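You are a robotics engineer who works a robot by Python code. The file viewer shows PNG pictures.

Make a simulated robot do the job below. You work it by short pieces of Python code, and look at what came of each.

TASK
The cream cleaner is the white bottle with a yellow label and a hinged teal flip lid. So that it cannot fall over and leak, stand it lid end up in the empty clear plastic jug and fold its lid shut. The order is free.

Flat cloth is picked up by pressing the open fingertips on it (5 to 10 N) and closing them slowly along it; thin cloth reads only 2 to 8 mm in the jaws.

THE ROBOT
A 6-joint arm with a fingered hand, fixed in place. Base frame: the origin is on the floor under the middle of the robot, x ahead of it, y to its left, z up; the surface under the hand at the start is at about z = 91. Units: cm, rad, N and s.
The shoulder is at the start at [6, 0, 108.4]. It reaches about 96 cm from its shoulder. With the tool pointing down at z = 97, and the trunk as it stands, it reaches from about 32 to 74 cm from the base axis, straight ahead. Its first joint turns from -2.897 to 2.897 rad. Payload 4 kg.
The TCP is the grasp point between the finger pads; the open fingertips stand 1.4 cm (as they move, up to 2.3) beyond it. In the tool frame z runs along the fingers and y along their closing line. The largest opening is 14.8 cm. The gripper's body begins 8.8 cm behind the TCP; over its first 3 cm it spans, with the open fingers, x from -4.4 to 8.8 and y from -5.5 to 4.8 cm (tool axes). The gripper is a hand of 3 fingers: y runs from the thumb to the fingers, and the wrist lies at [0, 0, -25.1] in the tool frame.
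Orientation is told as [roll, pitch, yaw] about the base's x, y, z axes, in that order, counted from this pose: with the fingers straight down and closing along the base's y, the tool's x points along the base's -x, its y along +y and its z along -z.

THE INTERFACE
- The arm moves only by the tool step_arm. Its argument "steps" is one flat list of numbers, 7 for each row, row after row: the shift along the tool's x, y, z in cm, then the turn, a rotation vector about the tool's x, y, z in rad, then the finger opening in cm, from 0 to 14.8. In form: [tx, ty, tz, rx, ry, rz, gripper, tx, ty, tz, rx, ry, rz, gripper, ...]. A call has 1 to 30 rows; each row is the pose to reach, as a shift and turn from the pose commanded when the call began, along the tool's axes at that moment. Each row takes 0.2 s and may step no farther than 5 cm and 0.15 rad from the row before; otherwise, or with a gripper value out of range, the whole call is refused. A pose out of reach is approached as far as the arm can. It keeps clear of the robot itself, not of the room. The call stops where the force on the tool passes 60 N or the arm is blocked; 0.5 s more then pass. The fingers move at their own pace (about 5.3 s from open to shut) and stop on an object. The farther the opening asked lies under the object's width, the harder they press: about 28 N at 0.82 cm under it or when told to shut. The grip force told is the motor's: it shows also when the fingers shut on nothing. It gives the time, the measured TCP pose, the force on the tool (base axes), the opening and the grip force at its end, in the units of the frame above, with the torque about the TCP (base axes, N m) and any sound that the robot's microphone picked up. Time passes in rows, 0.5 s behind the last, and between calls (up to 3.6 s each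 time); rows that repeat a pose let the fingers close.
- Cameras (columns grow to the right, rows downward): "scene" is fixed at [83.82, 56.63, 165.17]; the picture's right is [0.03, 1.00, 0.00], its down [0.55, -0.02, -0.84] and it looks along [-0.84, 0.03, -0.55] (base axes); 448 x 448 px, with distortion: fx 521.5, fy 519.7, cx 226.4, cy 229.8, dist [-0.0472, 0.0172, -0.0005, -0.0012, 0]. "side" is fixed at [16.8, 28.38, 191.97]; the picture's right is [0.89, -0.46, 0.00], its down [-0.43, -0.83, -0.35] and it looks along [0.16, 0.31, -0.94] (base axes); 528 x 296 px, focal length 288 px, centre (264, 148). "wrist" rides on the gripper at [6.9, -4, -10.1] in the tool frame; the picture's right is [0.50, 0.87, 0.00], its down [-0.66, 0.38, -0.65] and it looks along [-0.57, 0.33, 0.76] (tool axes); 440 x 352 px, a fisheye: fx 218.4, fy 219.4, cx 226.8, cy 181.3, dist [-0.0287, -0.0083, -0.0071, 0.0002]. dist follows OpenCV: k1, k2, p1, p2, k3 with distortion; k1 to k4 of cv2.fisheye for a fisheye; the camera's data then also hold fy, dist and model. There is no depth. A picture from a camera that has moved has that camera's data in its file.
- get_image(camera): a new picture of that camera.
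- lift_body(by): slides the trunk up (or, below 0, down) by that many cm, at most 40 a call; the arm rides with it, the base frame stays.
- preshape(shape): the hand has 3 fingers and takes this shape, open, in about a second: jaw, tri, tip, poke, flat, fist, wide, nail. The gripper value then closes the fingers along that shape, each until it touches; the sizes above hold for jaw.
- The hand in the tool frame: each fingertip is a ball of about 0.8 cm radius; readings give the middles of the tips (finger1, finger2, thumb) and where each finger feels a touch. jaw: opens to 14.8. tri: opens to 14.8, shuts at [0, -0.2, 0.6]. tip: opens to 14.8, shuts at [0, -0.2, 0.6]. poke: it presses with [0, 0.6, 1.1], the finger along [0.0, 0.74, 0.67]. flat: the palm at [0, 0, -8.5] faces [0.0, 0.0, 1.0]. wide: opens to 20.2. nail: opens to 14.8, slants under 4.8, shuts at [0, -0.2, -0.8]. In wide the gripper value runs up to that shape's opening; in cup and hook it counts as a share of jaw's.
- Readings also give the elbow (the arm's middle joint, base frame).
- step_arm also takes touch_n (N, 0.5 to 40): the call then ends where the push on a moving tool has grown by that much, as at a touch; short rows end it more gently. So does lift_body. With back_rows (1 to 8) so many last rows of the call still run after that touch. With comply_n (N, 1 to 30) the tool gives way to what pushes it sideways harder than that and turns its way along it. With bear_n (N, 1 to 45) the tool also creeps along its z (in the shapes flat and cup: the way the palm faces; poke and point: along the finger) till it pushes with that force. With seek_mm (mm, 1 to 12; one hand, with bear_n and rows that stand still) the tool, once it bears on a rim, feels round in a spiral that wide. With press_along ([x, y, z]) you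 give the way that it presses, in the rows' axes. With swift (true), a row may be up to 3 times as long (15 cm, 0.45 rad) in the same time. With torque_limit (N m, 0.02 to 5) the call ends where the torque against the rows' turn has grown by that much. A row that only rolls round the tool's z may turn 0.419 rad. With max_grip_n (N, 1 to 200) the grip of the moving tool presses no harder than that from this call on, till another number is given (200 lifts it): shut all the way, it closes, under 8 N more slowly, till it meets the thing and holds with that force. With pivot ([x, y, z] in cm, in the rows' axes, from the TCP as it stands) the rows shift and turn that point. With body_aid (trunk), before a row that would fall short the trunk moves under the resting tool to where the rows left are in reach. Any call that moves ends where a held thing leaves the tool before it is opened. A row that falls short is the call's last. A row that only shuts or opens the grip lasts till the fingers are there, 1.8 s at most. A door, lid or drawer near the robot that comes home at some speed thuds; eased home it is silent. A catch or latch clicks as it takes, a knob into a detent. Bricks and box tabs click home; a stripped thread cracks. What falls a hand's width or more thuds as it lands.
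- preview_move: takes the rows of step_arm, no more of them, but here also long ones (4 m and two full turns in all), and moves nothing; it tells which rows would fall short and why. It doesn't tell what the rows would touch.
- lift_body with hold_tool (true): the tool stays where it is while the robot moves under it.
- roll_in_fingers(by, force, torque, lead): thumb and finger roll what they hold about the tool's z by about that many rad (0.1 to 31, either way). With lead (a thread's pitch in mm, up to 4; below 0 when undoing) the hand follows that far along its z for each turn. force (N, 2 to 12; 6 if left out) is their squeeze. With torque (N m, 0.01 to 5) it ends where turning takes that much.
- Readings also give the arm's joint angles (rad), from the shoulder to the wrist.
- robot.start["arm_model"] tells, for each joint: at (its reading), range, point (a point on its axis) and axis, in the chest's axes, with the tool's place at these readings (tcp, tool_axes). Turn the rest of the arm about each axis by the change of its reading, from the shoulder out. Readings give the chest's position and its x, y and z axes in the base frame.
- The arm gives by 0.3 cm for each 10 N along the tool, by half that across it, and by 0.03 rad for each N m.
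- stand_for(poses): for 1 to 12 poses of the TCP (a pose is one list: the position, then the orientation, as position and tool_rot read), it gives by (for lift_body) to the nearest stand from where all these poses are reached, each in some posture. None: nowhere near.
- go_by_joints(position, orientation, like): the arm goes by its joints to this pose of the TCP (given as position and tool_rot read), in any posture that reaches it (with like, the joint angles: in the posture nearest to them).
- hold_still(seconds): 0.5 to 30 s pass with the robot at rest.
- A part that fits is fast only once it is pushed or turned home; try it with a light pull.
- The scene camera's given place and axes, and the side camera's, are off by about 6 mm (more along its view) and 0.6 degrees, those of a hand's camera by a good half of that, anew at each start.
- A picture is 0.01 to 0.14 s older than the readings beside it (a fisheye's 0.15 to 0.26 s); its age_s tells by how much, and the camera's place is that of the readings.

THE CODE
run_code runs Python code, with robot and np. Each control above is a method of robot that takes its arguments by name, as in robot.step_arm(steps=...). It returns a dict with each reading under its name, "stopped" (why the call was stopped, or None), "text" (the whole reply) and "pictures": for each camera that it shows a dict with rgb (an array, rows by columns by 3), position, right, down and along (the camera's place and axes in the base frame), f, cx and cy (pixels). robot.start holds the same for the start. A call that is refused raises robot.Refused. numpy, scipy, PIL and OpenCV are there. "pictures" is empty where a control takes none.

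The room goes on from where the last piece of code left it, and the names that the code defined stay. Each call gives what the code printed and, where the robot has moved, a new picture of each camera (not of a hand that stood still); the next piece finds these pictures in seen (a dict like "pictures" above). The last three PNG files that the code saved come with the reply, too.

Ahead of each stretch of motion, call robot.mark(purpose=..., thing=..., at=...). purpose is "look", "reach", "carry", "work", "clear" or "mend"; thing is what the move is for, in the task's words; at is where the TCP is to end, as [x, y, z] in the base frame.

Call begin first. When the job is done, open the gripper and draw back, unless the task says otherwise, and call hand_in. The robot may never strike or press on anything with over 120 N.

Request:
begin()

```text
The code runs in /workdir/runs/start0.
time_s: 0.0
position: [39.12, 29.79, 129.41]
tool_rot: [0.003, 0.0, -0.001]
force: [0.2, -0.2, -0.5]
torque: [0.01, 0.03, 0.01]
gripper_width: 14.78
finger_force: 0.0
shape: jaw
fingertips: [[7.04, 4.2, 0.58], [-7.08, 4.12, 0.62], [0.02, -8.22, 0.56]]
joint angles: [-0.73, 0.279, 0.0, 1.105, -0.766, 2.187, -1.607]
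elbow: [16.72, 9.35, 145.32]
trunk travel left (down, up): [-51.5, 7.5]
chest position: [0.07, 0.15, 108.48]
chest axes: [[1.0, 0.0, -0.0001], [0.0, 1.0, -0.001], [0.0001, 0.001, 1.0]]
at 0 s; pictures: scene, wrist, side
```

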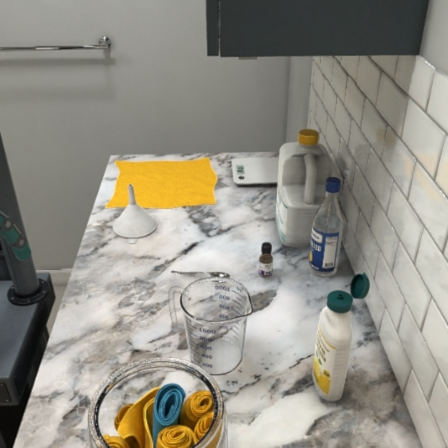

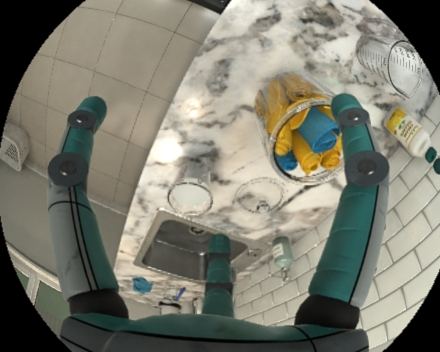

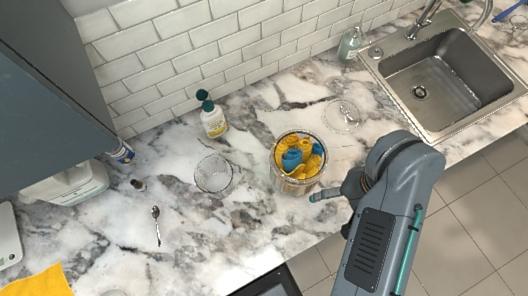

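```python
from PIL import Image
import cv2, os
s=robot.start
print(s.keys())
print(s['arm_model'])
for k,v in s['pictures'].items():
    print(k,{a:b for a,b in v.items() if a!='rgb'})
P0=s['pictures']
def crop(p,box,scale,name):
    im=Image.fromarray(p['rgb'] if isinstance(p,dict) else p).crop(box)
    im=im.resize((im.width*scale,im.height*scale),Image.BICUBIC); im.save(name)
crop(P0['scene'],(0,0,448,448),2,'a.png')
crop(P0['side'],(0,0,528,296),3,'b.png')
crop(P0['wrist'],(0,0,440,352),3,'c.png')
```

```text
dict_keys(['stopped', 'text', 'time_s', 'position', 'tool_rot', 'force', 'torque', 'gripper_width', 'finger_force', 'shape', 'fingertips', 'joint angles', 'elbow', 'trunk travel left (down, up)', 'chest position', 'chest axes', 'pictures', 'arm_model'])
{'at': [-0.72972, 0.27995, 0.0, 1.10567, -0.7669, 2.18655, -1.60832], 'range': [[-2.86234, 2.86234], [-1.46608, 2.05949], [0.0, 0.0], [0.03491, 2.56563], [-2.86234, 2.86234], [-2.86234, 2.86234], [-3.00197, 3.00197]], 'point': [[5.99, -0.09, -16.55], [5.99, -0.1, 0.05], [8.41, 2.05, 11.36], [16.76, 9.5, 36.71], [23.55, 15.57, 42.25], [39.09, 29.46, 46.17], [39.09, 29.48, 39.17]], 'axis': [[0.0001, 0.001, -1.0], [-0.6666, 0.7454, 0.0007], [0.0, 0.0, 0.0], [-0.6666, 0.7454, 0.0007], [0.7326, 0.6551, 0.1848], [0.0333, 0.8667, -0.4977], [0.0, 0.0028, -1.0]], 'slides': [False, False, False, False, False, False, False], 'tcp': [39.09, 29.53, 21.1], 'tool_axes': [[-1.0, 0.001, 0.0], [0.001, 1.0, 0.0028], [0.0, 0.0028, -1.0]]}
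scene {'position': array([ 83.82,  56.63, 165.17]), 'right': array([0.0336, 0.9994, 0.    ]), 'down': array([ 0.5456, -0.0183, -0.8378]), 'along': array([-0.8374,  0.0282, -0.5459]), 'f': 521.5, 'cx': 226.4, 'cy': 229.8, 'fy': 519.7, 'dist': array([-0.0472,  0.0172, -0.0005, -0.0012,  0.    ]), 'model': 'radial', 'age_s': 0.111}
wrist {'position': array([ 32.3 ,  25.81, 139.42]), 'right': array([-0.4986,  0.8668,  0.0026]), 'down': array([0.6569, 0.376 , 0.6537]), 'along': array([ 0.5656,  0.3276, -0.7568]), 'f': 218.4, 'cx': 226.8, 'cy': 181.3, 'fy': 219.4, 'dist': array([-0.0287, -0.0083, -0.0071,  0.0002]), 'model': 'fisheye', 'age_s': 0.214}
side {'position': array([ 16.8 ,  28.38, 191.97]), 'right': array([ 0.8878, -0.4603,  0.    ]), 'down': array([-0.4305, -0.8304, -0.3538]), 'along': array([ 0.1628,  0.3141, -0.9353]), 'f': 288.2, 'cx': 264.0, 'cy': 148.0, 'age_s': 0.062}
at 0 s; pictures: a.png, b.png, c.png
```

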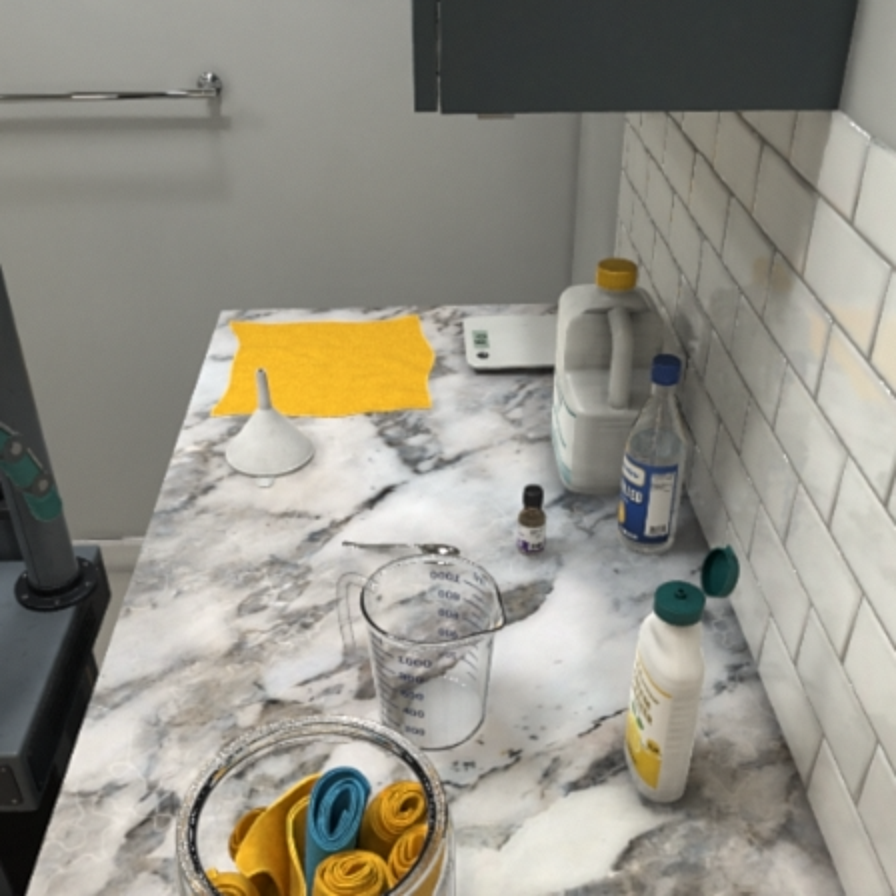

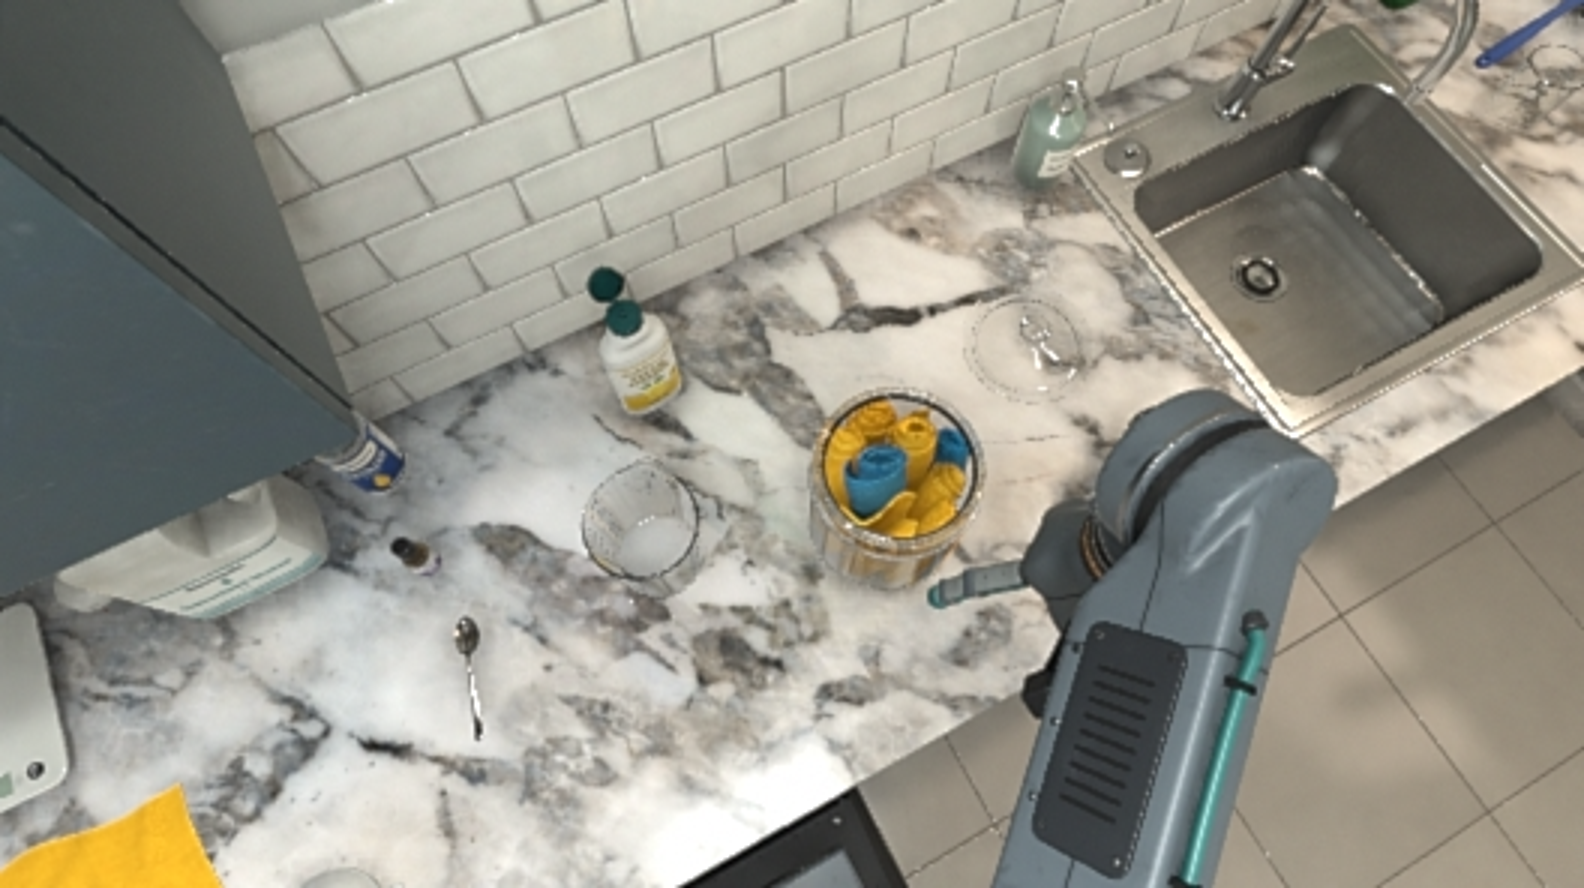

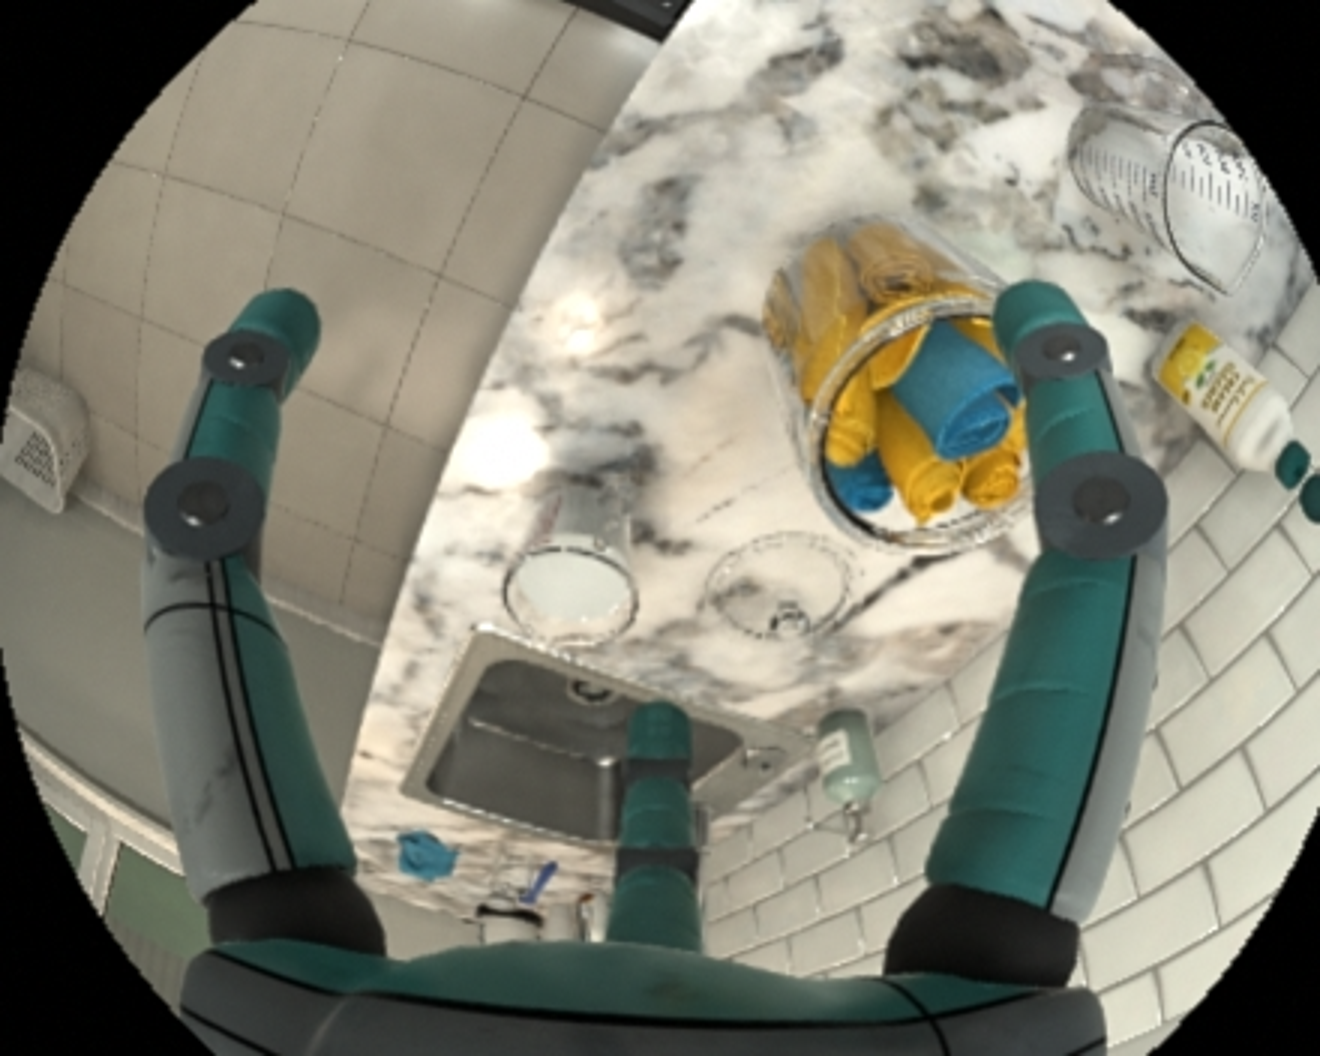

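```python
from scipy.spatial.transform import Rotation as Rot
def KD(p):
    K=np.array([[p['f'],0,p['cx']],[0,p.get('fy',p['f']),p['cy']],[0,0,1.]])
    return K,np.array(p.get('dist',np.zeros(5)),float)
def Rc(p): return np.array([p['right'],p['down'],p['along']],float)
def ray(p,uv):
    K,D=KD(p); u=np.array([[uv]],float)
    if p.get('model')=='fisheye': n=cv2.fisheye.undistortPoints(u,K,D)[0,0]
    else: n=cv2.undistortPoints(u,K,D)[0,0]
    d=Rc(p).T@np.array([n[0],n[1],1]); return np.array(p['position'],float),d/np.linalg.norm(d)
def proj(p,X):
    X=np.atleast_2d(np.array(X,float)); K,D=KD(p)
    c=(X-np.array(p['position']))@Rc(p).T
    if p.get('model')=='fisheye':
        r=np.hypot(c[:,0],c[:,1]); th=np.arctan2(r,c[:,2])
        td=th*(1+D[0]*th**2+D[1]*th**4+D[2]*th**6+D[3]*th**8)
        return np.c_[K[0,0]*td*c[:,0]/r+K[0,2],K[1,1]*td*c[:,1]/r+K[1,2]]
    return cv2.projectPoints(c,np.zeros(3),np.zeros(3),K,D)[0][:,0]
def onz(p,uv,z):
    o,d=ray(p,uv); return o+d*(z-o[2])/d[2]
def tri(*obs):
    A=np.zeros((3,3));b=np.zeros(3);rs=[]
    for p,uv in obs:
        o,d=ray(p,uv);M=np.eye(3)-np.outer(d,d);A+=M;b+=M@o;rs.append((o,M))
    X=np.linalg.solve(A,b); return X.round(2),[round(float(np.linalg.norm(M@(X-o))),2) for o,M in rs]
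def avg(cam,n=8):
    ps=[robot.get_image(camera=cam)['pictures'][cam] for i in range(n)]
    p=dict(ps[-1]); p['rgb']=np.mean([q['rgb'].astype(float) for q in ps],0).round().astype(np.uint8); return p
from PIL import ImageDraw
def zoom(p,box,sc,name,pts=None,lines=None,gamma=1.0):
    a=(255*(p['rgb']/255.)**gamma).astype(np.uint8)
    im=Image.fromarray(a).crop(box); im=im.resize((im.width*sc,im.height*sc),Image.BICUBIC)
    d=ImageDraw.Draw(im)
    f=lambda u,v:((u-box[0]+.5)*sc,(v-box[1]+.5)*sc)
    for u in range((box[0]//10+1)*10,box[2],10):
        x,_=f(u,0); d.line([x,0,x,8],fill='red'); d.text((x+2,8),str(u),fill='red')
    for v in range((box[1]//10+1)*10,box[3],10):
        _,y=f(0,v); d.line([0,y,8,y],fill='red'); d.text((10,y-5),str(v),fill='red')
    if pts is not None:
        for u,v in proj(p,pts):
            x,y=f(u,v); d.ellipse([x-2,y-2,x+2,y+2],fill='red')
    for L in (lines or []):
        d.line([f(u,v) for u,v in proj(p,L)],fill='magenta')
    im.save(name)
A0={c:avg(c) for c in ['scene','side','wrist']}
zoom(A0['scene'],(290,260,390,410),8,'a.png',gamma=.7)
zoom(A0['side'],(180,80,250,150),14,'b.png',gamma=.7)
zoom(A0['wrist'],(370,95,440,185),12,'c.png',gamma=.7)
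```

```text
at 0 s; pictures: a.png, b.png, c.png
```

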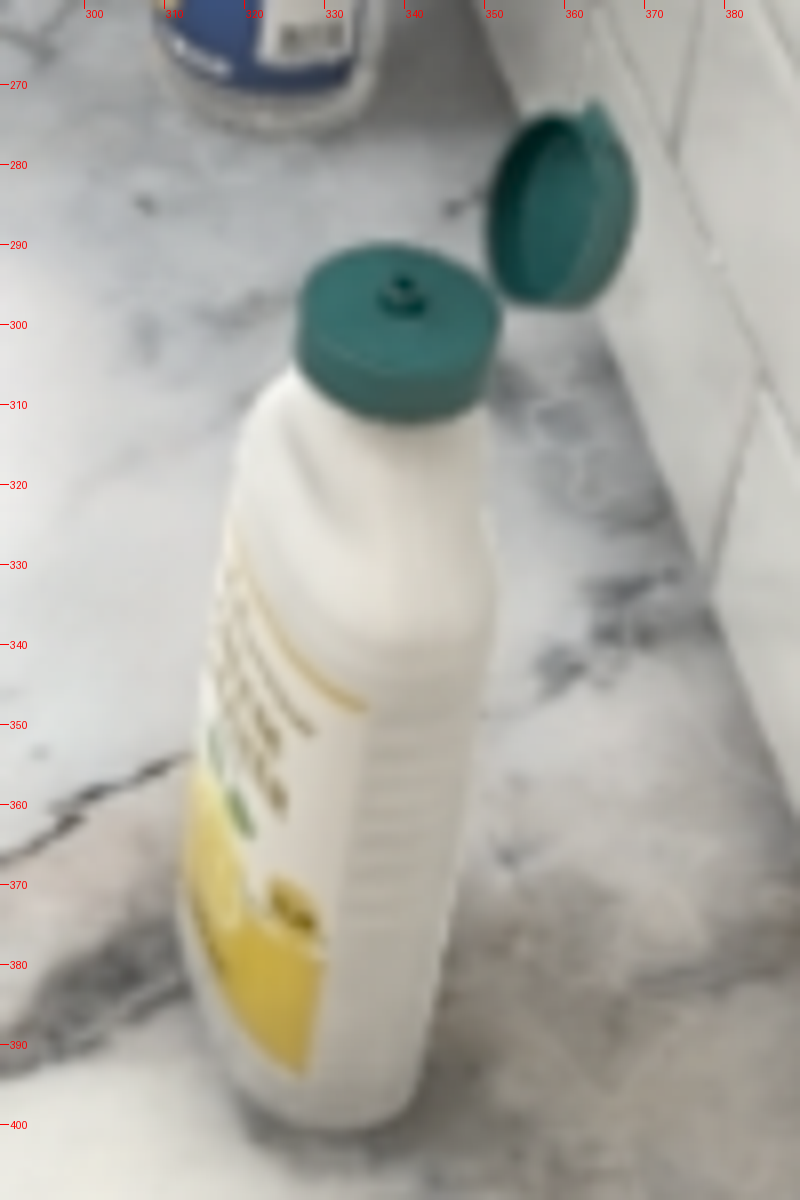

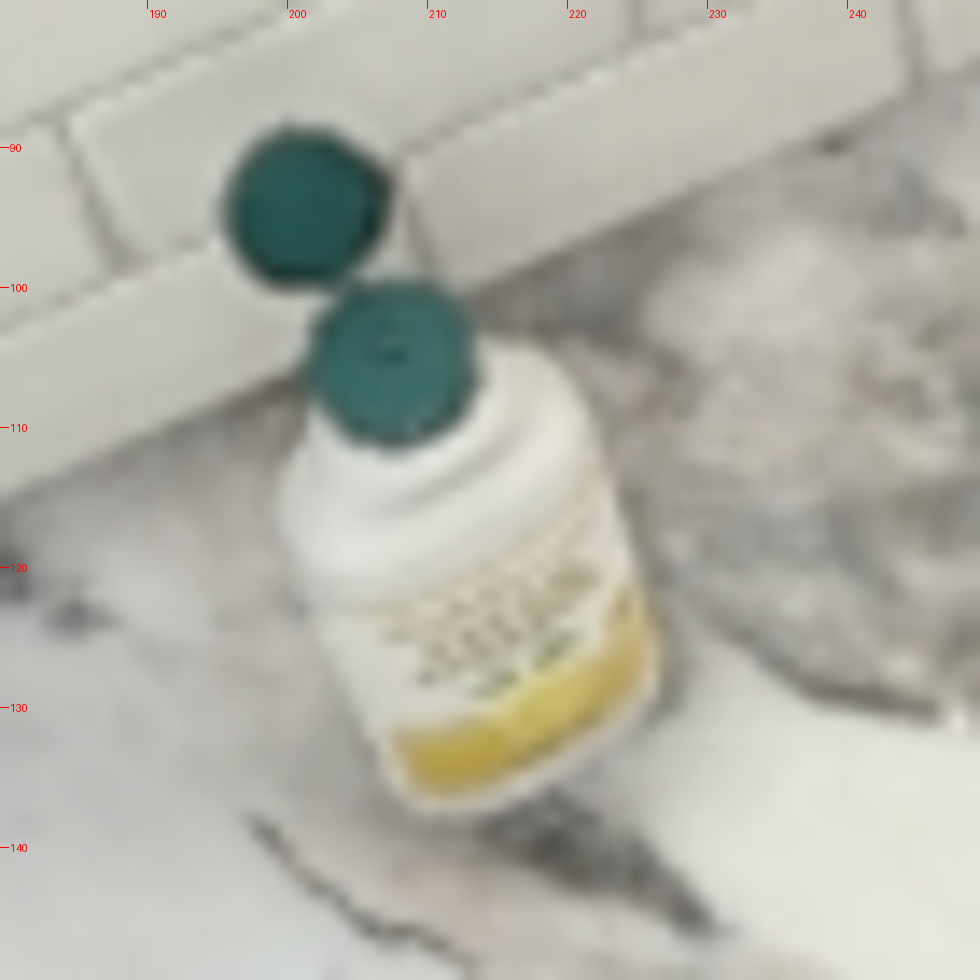

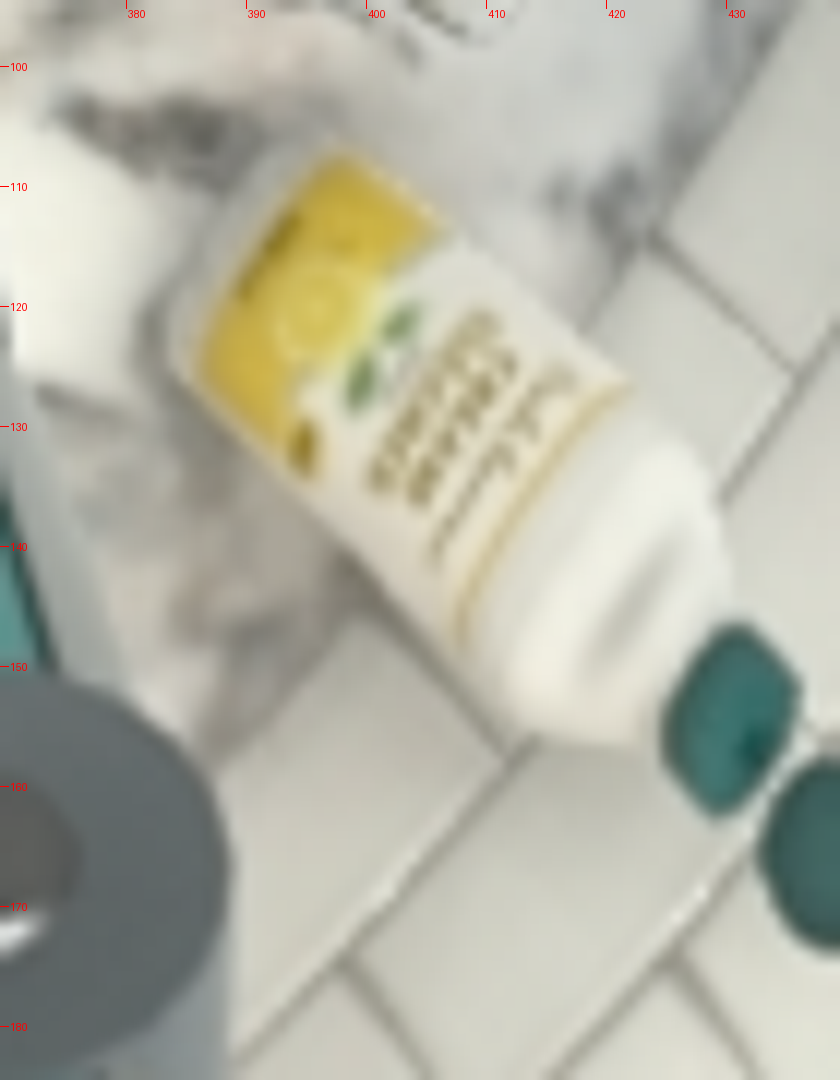

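```python
S,Sd,W=A0['scene'],A0['side'],A0['wrist']
print('nozzle',tri((S,(339.9,295.2)),(Sd,(207.0,103.6)),(W,(433,157))))
print('nozzle',tri((S,(339.9,295.2)),(Sd,(207.0,103.6))))
print('captop',tri((S,(339.6,298.2)),(Sd,(207.4,104.6))))
print('lid',tri((S,(359.5,286)),(Sd,(201.4,94.3))))
print('label lower corner +x',tri((S,(327.5,394)),(Sd,(226,127)),(W,(386,125))))
print('label upper corner +x',tri((S,(335.3,348.2)),(Sd,(222.5,112)),(W,(407.7,148))))
print('oil cap',tri((S,(266.5,244.5)),(Sd,(132.7,181.5))))
for uv in [(331,401),(312,375),(341,396)]: print(onz(S,uv,91))
for uv in [(210,137),(226,130)]: print(onz(Sd,uv,91))
print('wall',onz(S,(378,336),91),onz(S,(390,363),91),onz(Sd,(180,115),91),onz(Sd,(244,86),91))
zoom(S,(160,265,270,385),9,'a.png',gamma=1)
zoom(Sd,(180,140,250,210),14,'b.png',gamma=1)
zoom(W,(345,20,440,110),11,'c.png',gamma=1)
```

```text
nozzle (array([ 21.88,  76.67, 111.78]), [0.29, 0.29, 0.5])
nozzle (array([ 21.67,  76.65, 112.02]), [0.1, 0.1])
captop (array([ 21.68,  76.66, 111.39]), [0.08, 0.08])
lid (array([ 21.34,  79.63, 113.5 ]), [0.08, 0.08])
label lower corner +x (array([25.46, 75.93, 92.41]), [0.4, 0.24, 0.61])
label upper corner +x (array([ 25.78,  75.97, 104.04]), [0.29, 0.28, 0.53])
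oil cap (array([-10.82,  68.78,  99.43]), [0.09, 0.09])
[25.36452021 76.81735717 91.        ]
[19.4060773  74.48975816 91.        ]
[24.36522653 78.79135574 91.        ]
[18.21129835 75.70410689 91.        ]
[24.83031758 75.55401266 91.        ]
wall [ 9.96206646 89.36913408 91.        ] [17.12353736 89.68747756 91.        ] [11.53386667 89.69229721 91.        ] [39.5753133  90.04001106 91.        ]
at 0 s; pictures: a.png, b.png, c.png
```

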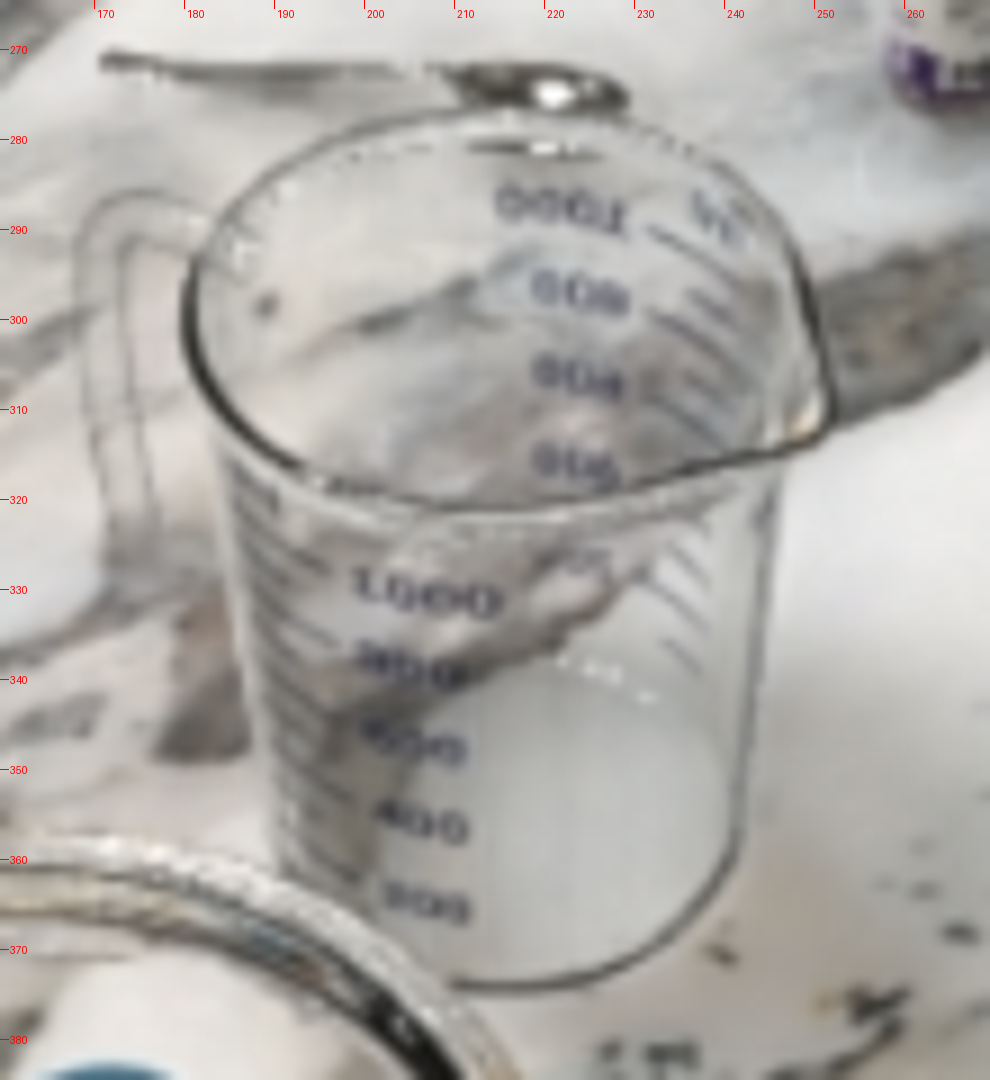

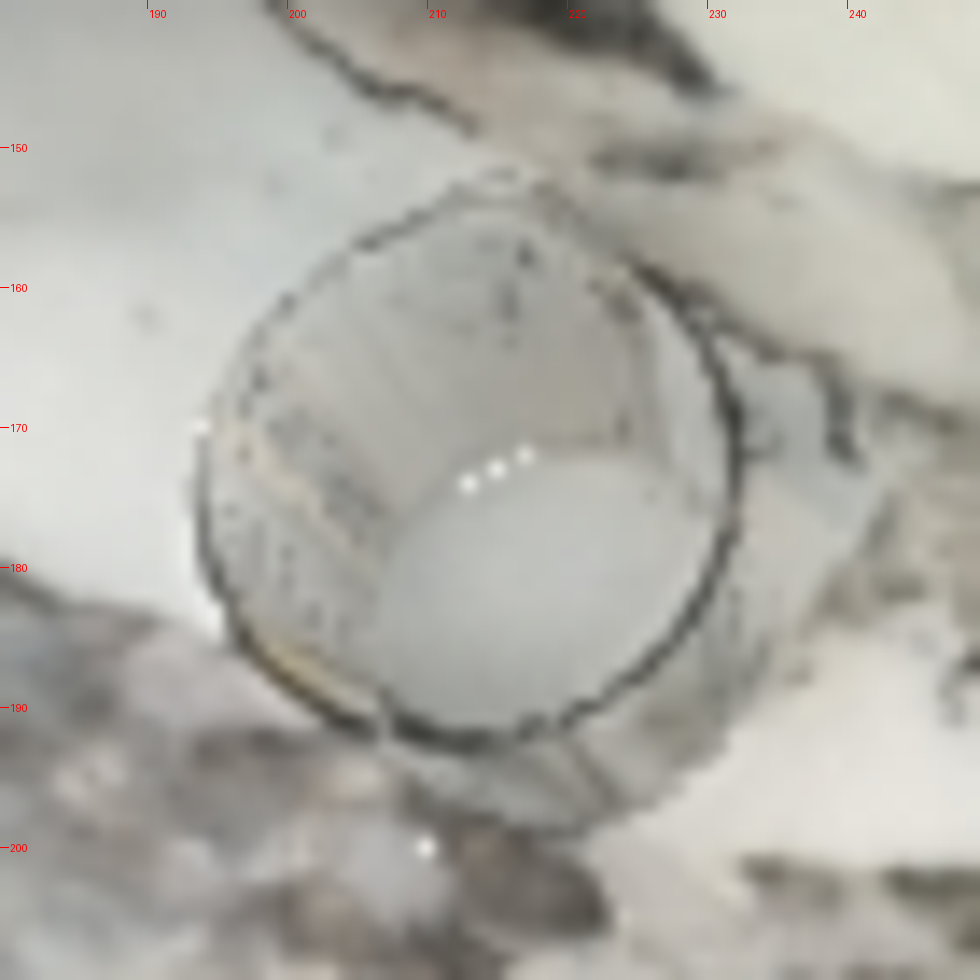

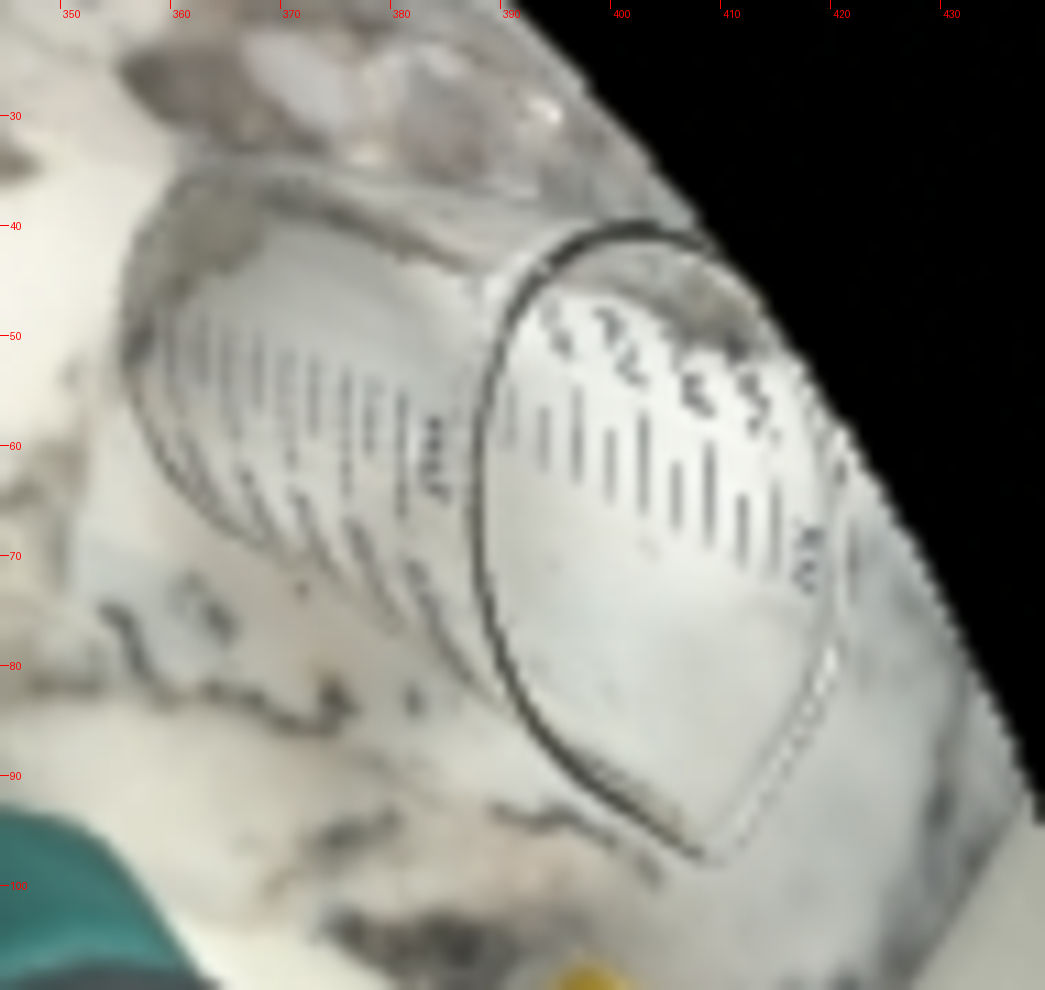

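```python
from scipy.optimize import least_squares
def fitcirc(obs,x0,fixz=None):
    def r(x):
        z=x[2] if fixz is None else fixz
        return [np.linalg.norm(onz(p,uv,z)[:2]-x[:2])-x[3] for p,L in obs for uv in L]
    o=least_squares(r,x0); return o.x.round(2),np.round(o.fun,2)
rimS=[(180.3,299),(183,308),(190,315),(200,319.5),(212,321.3),(222,320.4),(186,287.5),(195,281.5),(205,278),(215,277),(230,279),(240,283.5)]
rimSd=[(193.8,176),(196,184),(202,190),(212,192.5),(220,191),(227,186),(231.5,177),(231.6,168),(199.5,161.5)]
rimW=[(388,65),(389.5,78),(394,87.5),(390.5,50),(395,43),(402,40.4),(408,41.7),(421,70)]
print(fitcirc([(S,rimS),(Sd,rimSd)],[12,57,105,6]))
print(fitcirc([(S,rimS),(Sd,rimSd),(W,rimW)],[12,57,105,6]))
botS=[(210,374),(218,374.6),(228,372.5),(236,367.5),(241,360)]
botSd=[(206.5,181),(209,176),(215,172.5),(222,171.3),(219,199),(227,196),(232,191),(210,196)]
print(fitcirc([(S,botS),(Sd,botSd)],[12,57,91,5]))
print('spout',tri((S,(251,312.5)),(Sd,(215.5,152.3)),(W,(410,98))))
# table level features
print('tbl',tri((S,(171,271)),(Sd,(159,246))))
print('tbl2',tri((S,(266,368.3)),(Sd,(233.5,164)),))
# jar
jS=[(90,420),(100,386),(130,364),(160,358),(195,367),(217,390),(224,415)]
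jSd=[(271,155),(280,135),(299,129),(320,136),(328,157),(320,177),(299,184),(279,175)]
print('jar',fitcirc([(S,jS),(Sd,jSd)],[40,50,110,8]))
print('blue cloth',tri((S,(170,400)),(Sd,(293,154))))
print('cab corner',tri((S,(207,55)),(Sd,(117,146))))
print('cab wall corner',tri((S,(420,54)),(Sd,(74,19))))
zoom(Sd,(0,0,180,220),5,'a.png',gamma=.7)
zoom(S,(190,0,448,120),4,'b.png',gamma=.7)
```

```text
(array([ 13.89,  57.08, 105.35,   5.97]), array([ 0.18,  0.14,  0.13,  0.07, -0.01, -0.12,  0.1 , -0.  , -0.  ,
       -0.06, -0.07, -0.04,  0.04,  0.03, -0.04, -0.15, -0.1 , -0.1 ,
       -0.16, -0.01,  0.16]))
(array([ 13.95,  56.99, 105.21,   6.  ]), array([ 0.07, -0.04, -0.1 , -0.17, -0.25, -0.33,  0.11,  0.09,  0.15,
        0.13,  0.14,  0.14,  0.12,  0.05, -0.08, -0.26, -0.25, -0.27,
       -0.31, -0.11,  0.28,  0.33,  0.54,  0.56,  0.25,  0.17, -0.04,
       -0.1 , -0.8 ]))
(array([13.78, 57.05, 91.17,  5.02]), array([-0.01,  0.04,  0.04, -0.02, -0.09, -0.07,  0.12, -0.07,  0.05,
        0.03, -0.11,  0.04,  0.05]))
spout (array([ 17.74,  63.22, 105.02]), [0.23, 0.36, 0.44])
tbl (array([-12.39,  47.21,  91.4 ]), [0.17, 0.17])
tbl2 (array([20.97, 63.51, 93.63]), [2.44, 2.44])
jar (array([ 39.88,  49.05, 108.91,   8.8 ]), array([-0.32,  0.1 ,  0.15,  0.03, -0.3 , -0.43,  0.01,  0.04,  0.24,
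        0.06,  0.4 , -0.27,  0.01,  0.11,  0.16]))
blue cloth (array([ 38.3 ,  50.62, 108.56]), [0.07, 0.07])
cab corner (array([  2.18,  56.54, 144.29]), [0.16, 0.16])
cab wall corner (array([  2.65,  89.44, 144.23]), [0.17, 0.17])
at 0 s; pictures: a.png, b.png
```

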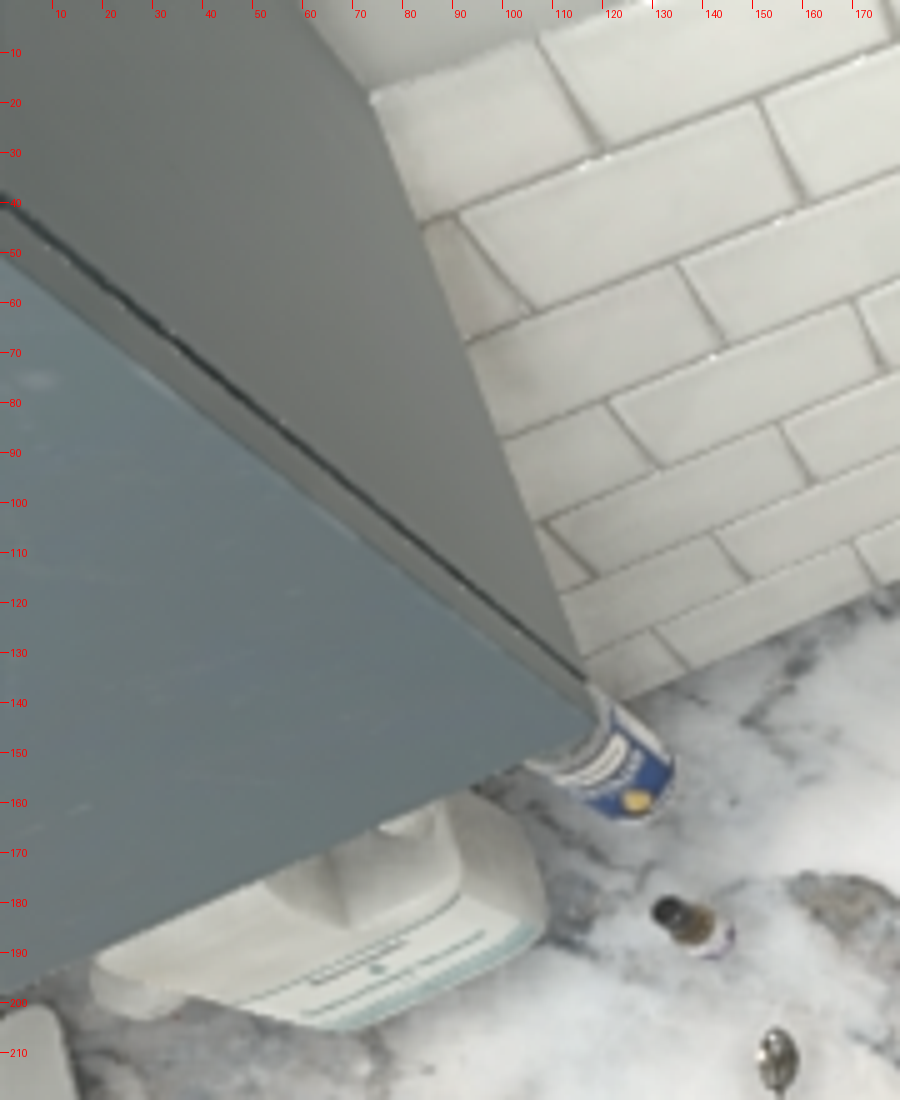

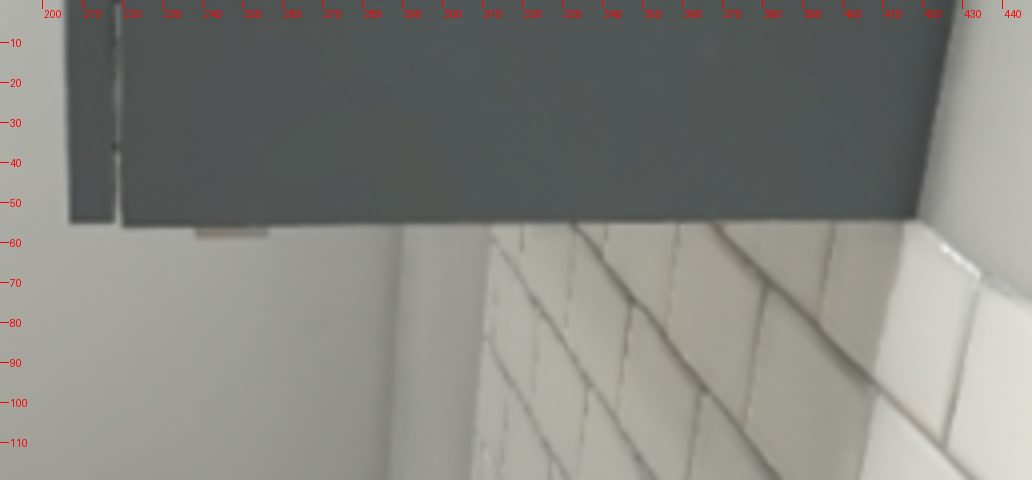

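```python
from scipy.spatial import ConvexHull
ez=np.array([0,0,1.])
ang=np.linspace(0,2*np.pi,49)
def circ(c,a,b,r): return np.array(c)+r*(np.outer(np.cos(ang),a)+np.outer(np.sin(ang),b))
def capmodel(x):
    cx,cy,zt,R,h,yaw,th,hu,hw,t,g=x
    eu=np.array([np.cos(yaw),np.sin(yaw),0]); ev=np.cross(eu,ez); c=np.array([cx,cy,zt])
    H=c+hu*eu+hw*ez
    d=-np.cos(th)*eu+np.sin(th)*ez; n=np.sin(th)*eu+np.cos(th)*ez
    lc=H+hu*d+(g-hw)*n
    return [circ(c,eu,ev,R),circ(c-h*ez,eu,ev,R)],[circ(lc,d,ev,R),circ(lc+t*n,d,ev,R)]
def sdf(p,L,G,off=(0,0)):
    q=proj(p,np.vstack(L))+np.array(off); e=ConvexHull(q).equations
    return (G@e[:,:2].T+e[:,2]).max(1)
def contour(p,box,thr):
    r=p['rgb'][box[1]:box[3],box[0]:box[2],0]
    big=cv2.resize(r,None,fx=8,fy=8,interpolation=cv2.INTER_CUBIC)
    cs,_=cv2.findContours((big<thr).astype(np.uint8),cv2.RETR_EXTERNAL,cv2.CHAIN_APPROX_NONE)
    cs=[c for c in cs if cv2.contourArea(c)>64*40]
    return np.vstack([c[::6,0] for c in cs])/8+1/16-.5+np.array(box[:2])
cS=contour(S,(322,268,374,316),75); cD=contour(Sd,(192,85,214,114),85)
cS=cS[~((cS[:,0]>361)&(cS[:,1]<276))]
def res(y):
    x=np.r_[y[:10],0]
    c,l=capmodel(x); o=[]
    for p,G,off in((S,cS,(0,0)),(Sd,cD,(0,y[10]))):
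        o.append(np.minimum(sdf(p,c,G,off),sdf(p,l,G,off)))
    return np.concatenate(o)
o=least_squares(res,[21.7,76.7,111.4,2,1.4,1.68,2.0,2.1,0.2,1.0,0],loss='soft_l1',f_scale=.3)
print(o.x.round(2),np.degrees(o.x[5:7]),np.std(o.fun))
M=np.r_[o.x[:10],0]; c,l=capmodel(M)
zoom(S,(315,262,380,325),14,'a.png',lines=c+l,gamma=.6)
zoom(S,(315,262,380,325),14,'b.png',gamma=.5)
zoom(Sd,(185,82,230,122),20,'c.png',lines=c+l,gamma=.6)
```

```text
[ 20.51  77.18 110.17   2.2    0.96   2.32   3.85  -1.7    2.66 -51.47
  -3.98] [132.90832276 220.85651714] 4.787806650782924
at 0 s; pictures: a.png, b.png, c.png
```

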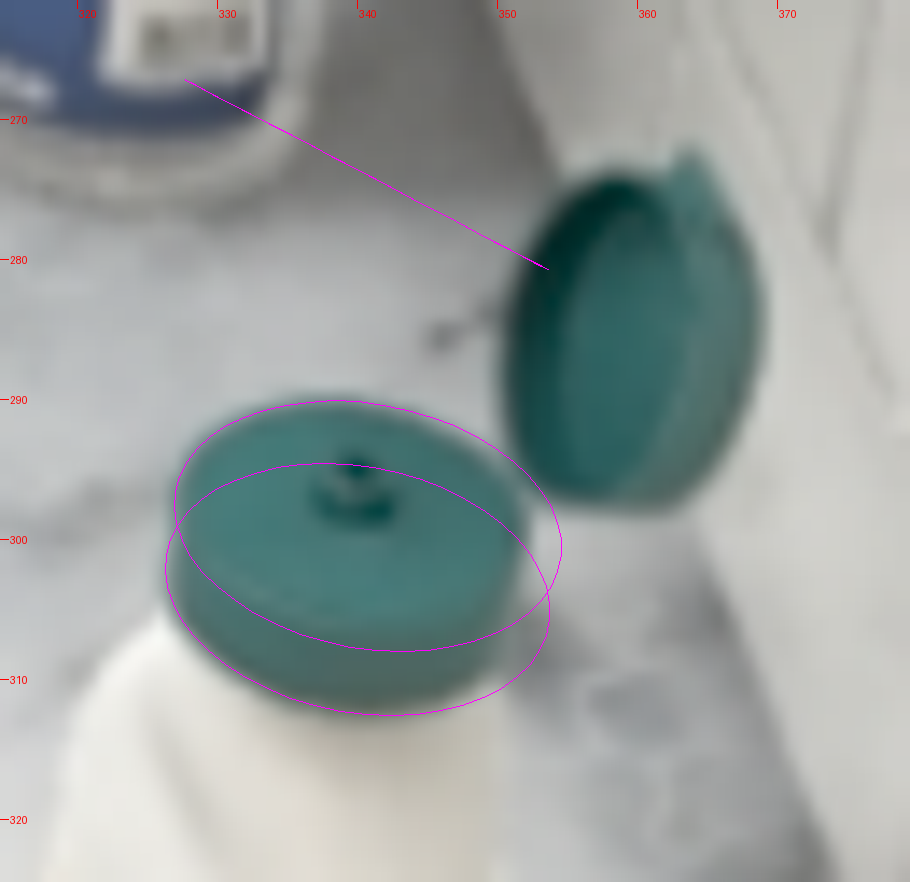

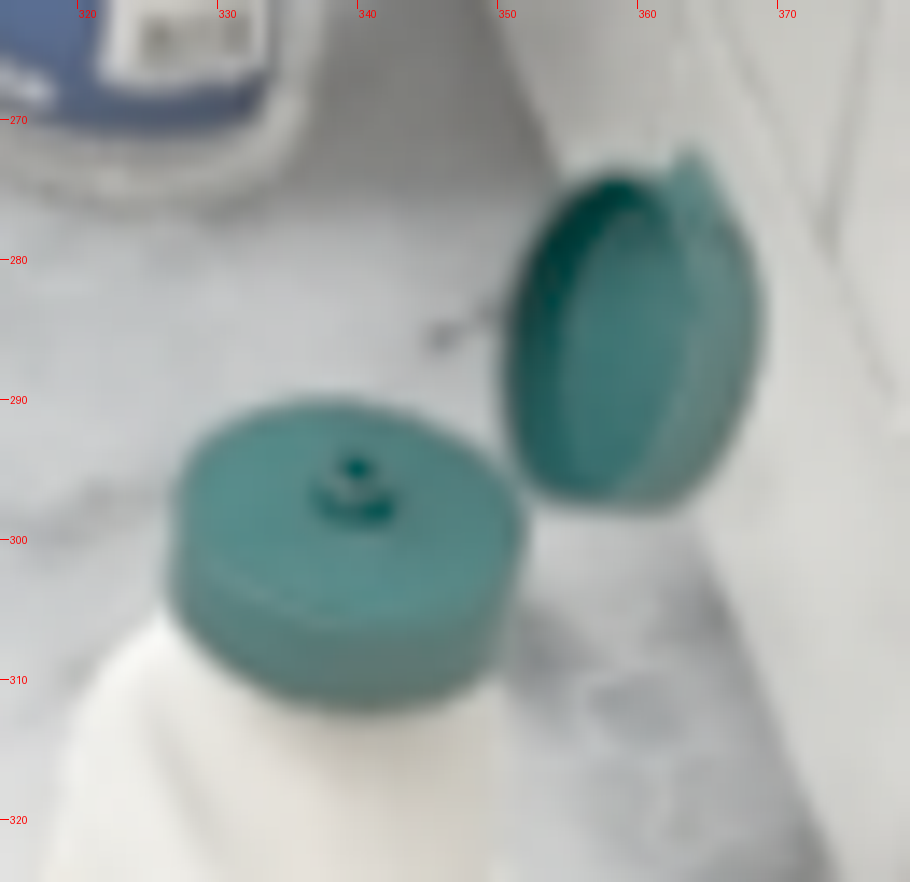

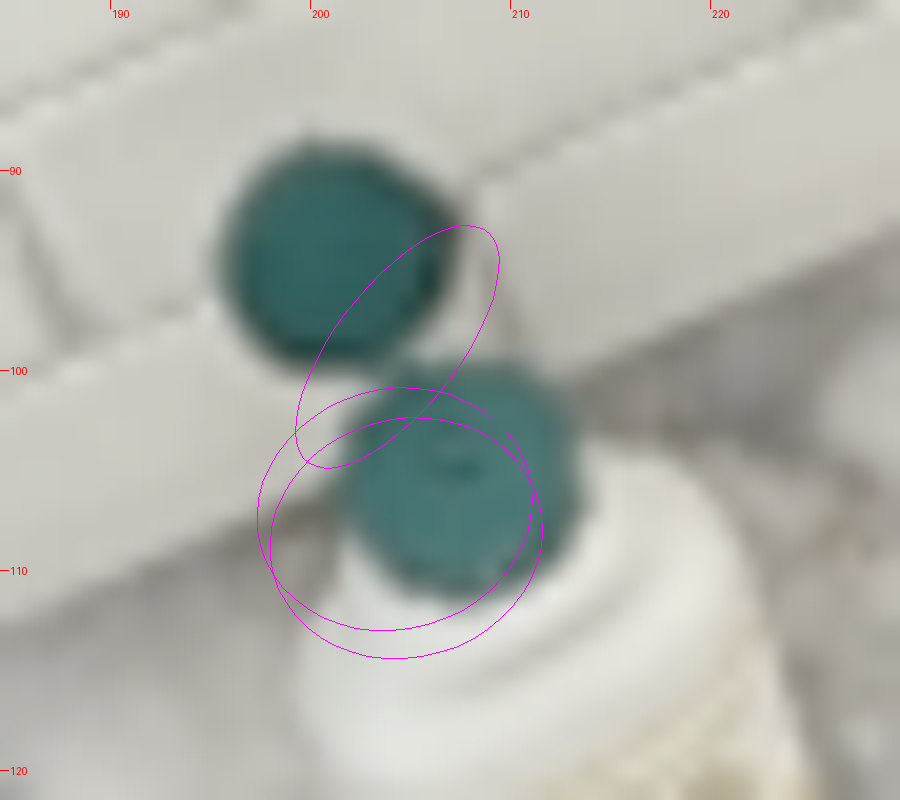

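```python
cS=contour(S,(322,273,374,316),85); cD=contour(Sd,(192,85,214,114),95)
cS=cS[~((cS[:,0]>361)&(cS[:,1]<277))]; cS=cS[~((cS[:,0]<348)&(cS[:,1]<288))]; cS=cS[~((cS[:,0]<355)&(cS[:,1]<276))]
cD=cD[~((cD[:,0]>211)&(cD[:,1]<104))]
def res(y):
    x=np.r_[y[:10],0]
    c,l=capmodel(x); o=[]
    for p,G,off in((S,cS,(0,0)),(Sd,cD,(0,y[10]))):
        o.append(np.minimum(sdf(p,c,G,off),sdf(p,l,G,off)))
    o.append([(y[7]-2.1)*3,(y[8]-.1)*3])
    return np.concatenate(o)
o=least_squares(res,[21.7,76.7,111.4,2,1.4,1.68,2.0,2.1,0.2,1.0,0],loss='soft_l1',f_scale=.3)
print(o.x.round(2),np.degrees(o.x[5:7]),np.std(o.fun))
M=np.r_[o.x[:10],0]; c,l=capmodel(M)
def body(cx,cy,yaw,prof,n=3.0):
    eu=np.array([np.cos(yaw),np.sin(yaw),0]); ev=np.cross(eu,ez); L=[]
    for z,a,b in prof:
        X=a*np.sign(np.cos(ang))*abs(np.cos(ang))**(2/n); Y=b*np.sign(np.sin(ang))*abs(np.sin(ang))**(2/n)
        L.append(np.array([cx,cy,z])+np.outer(X,ev)+np.outer(Y,eu))
    return L
B=body(M[0],M[1],M[5],[(91.3,4,2.4),(105.5,4,2.4)])
zoom(S,(290,260,390,410),7,'a.png',lines=c+l+B,gamma=.7)
zoom(Sd,(180,80,250,150),12,'b.png',lines=c+l+B,gamma=.7)
zoom(W,(370,95,440,185),10,'c.png',lines=c+l+B,gamma=.7)
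```

```text
[ 21.39  76.76 111.13   1.95   1.33   1.66   1.83   2.02   0.31   1.11
  -0.77] [ 95.29999167 105.04955835] 1.1776790647806128
at 0 s; pictures: a.png, b.png, c.png
```

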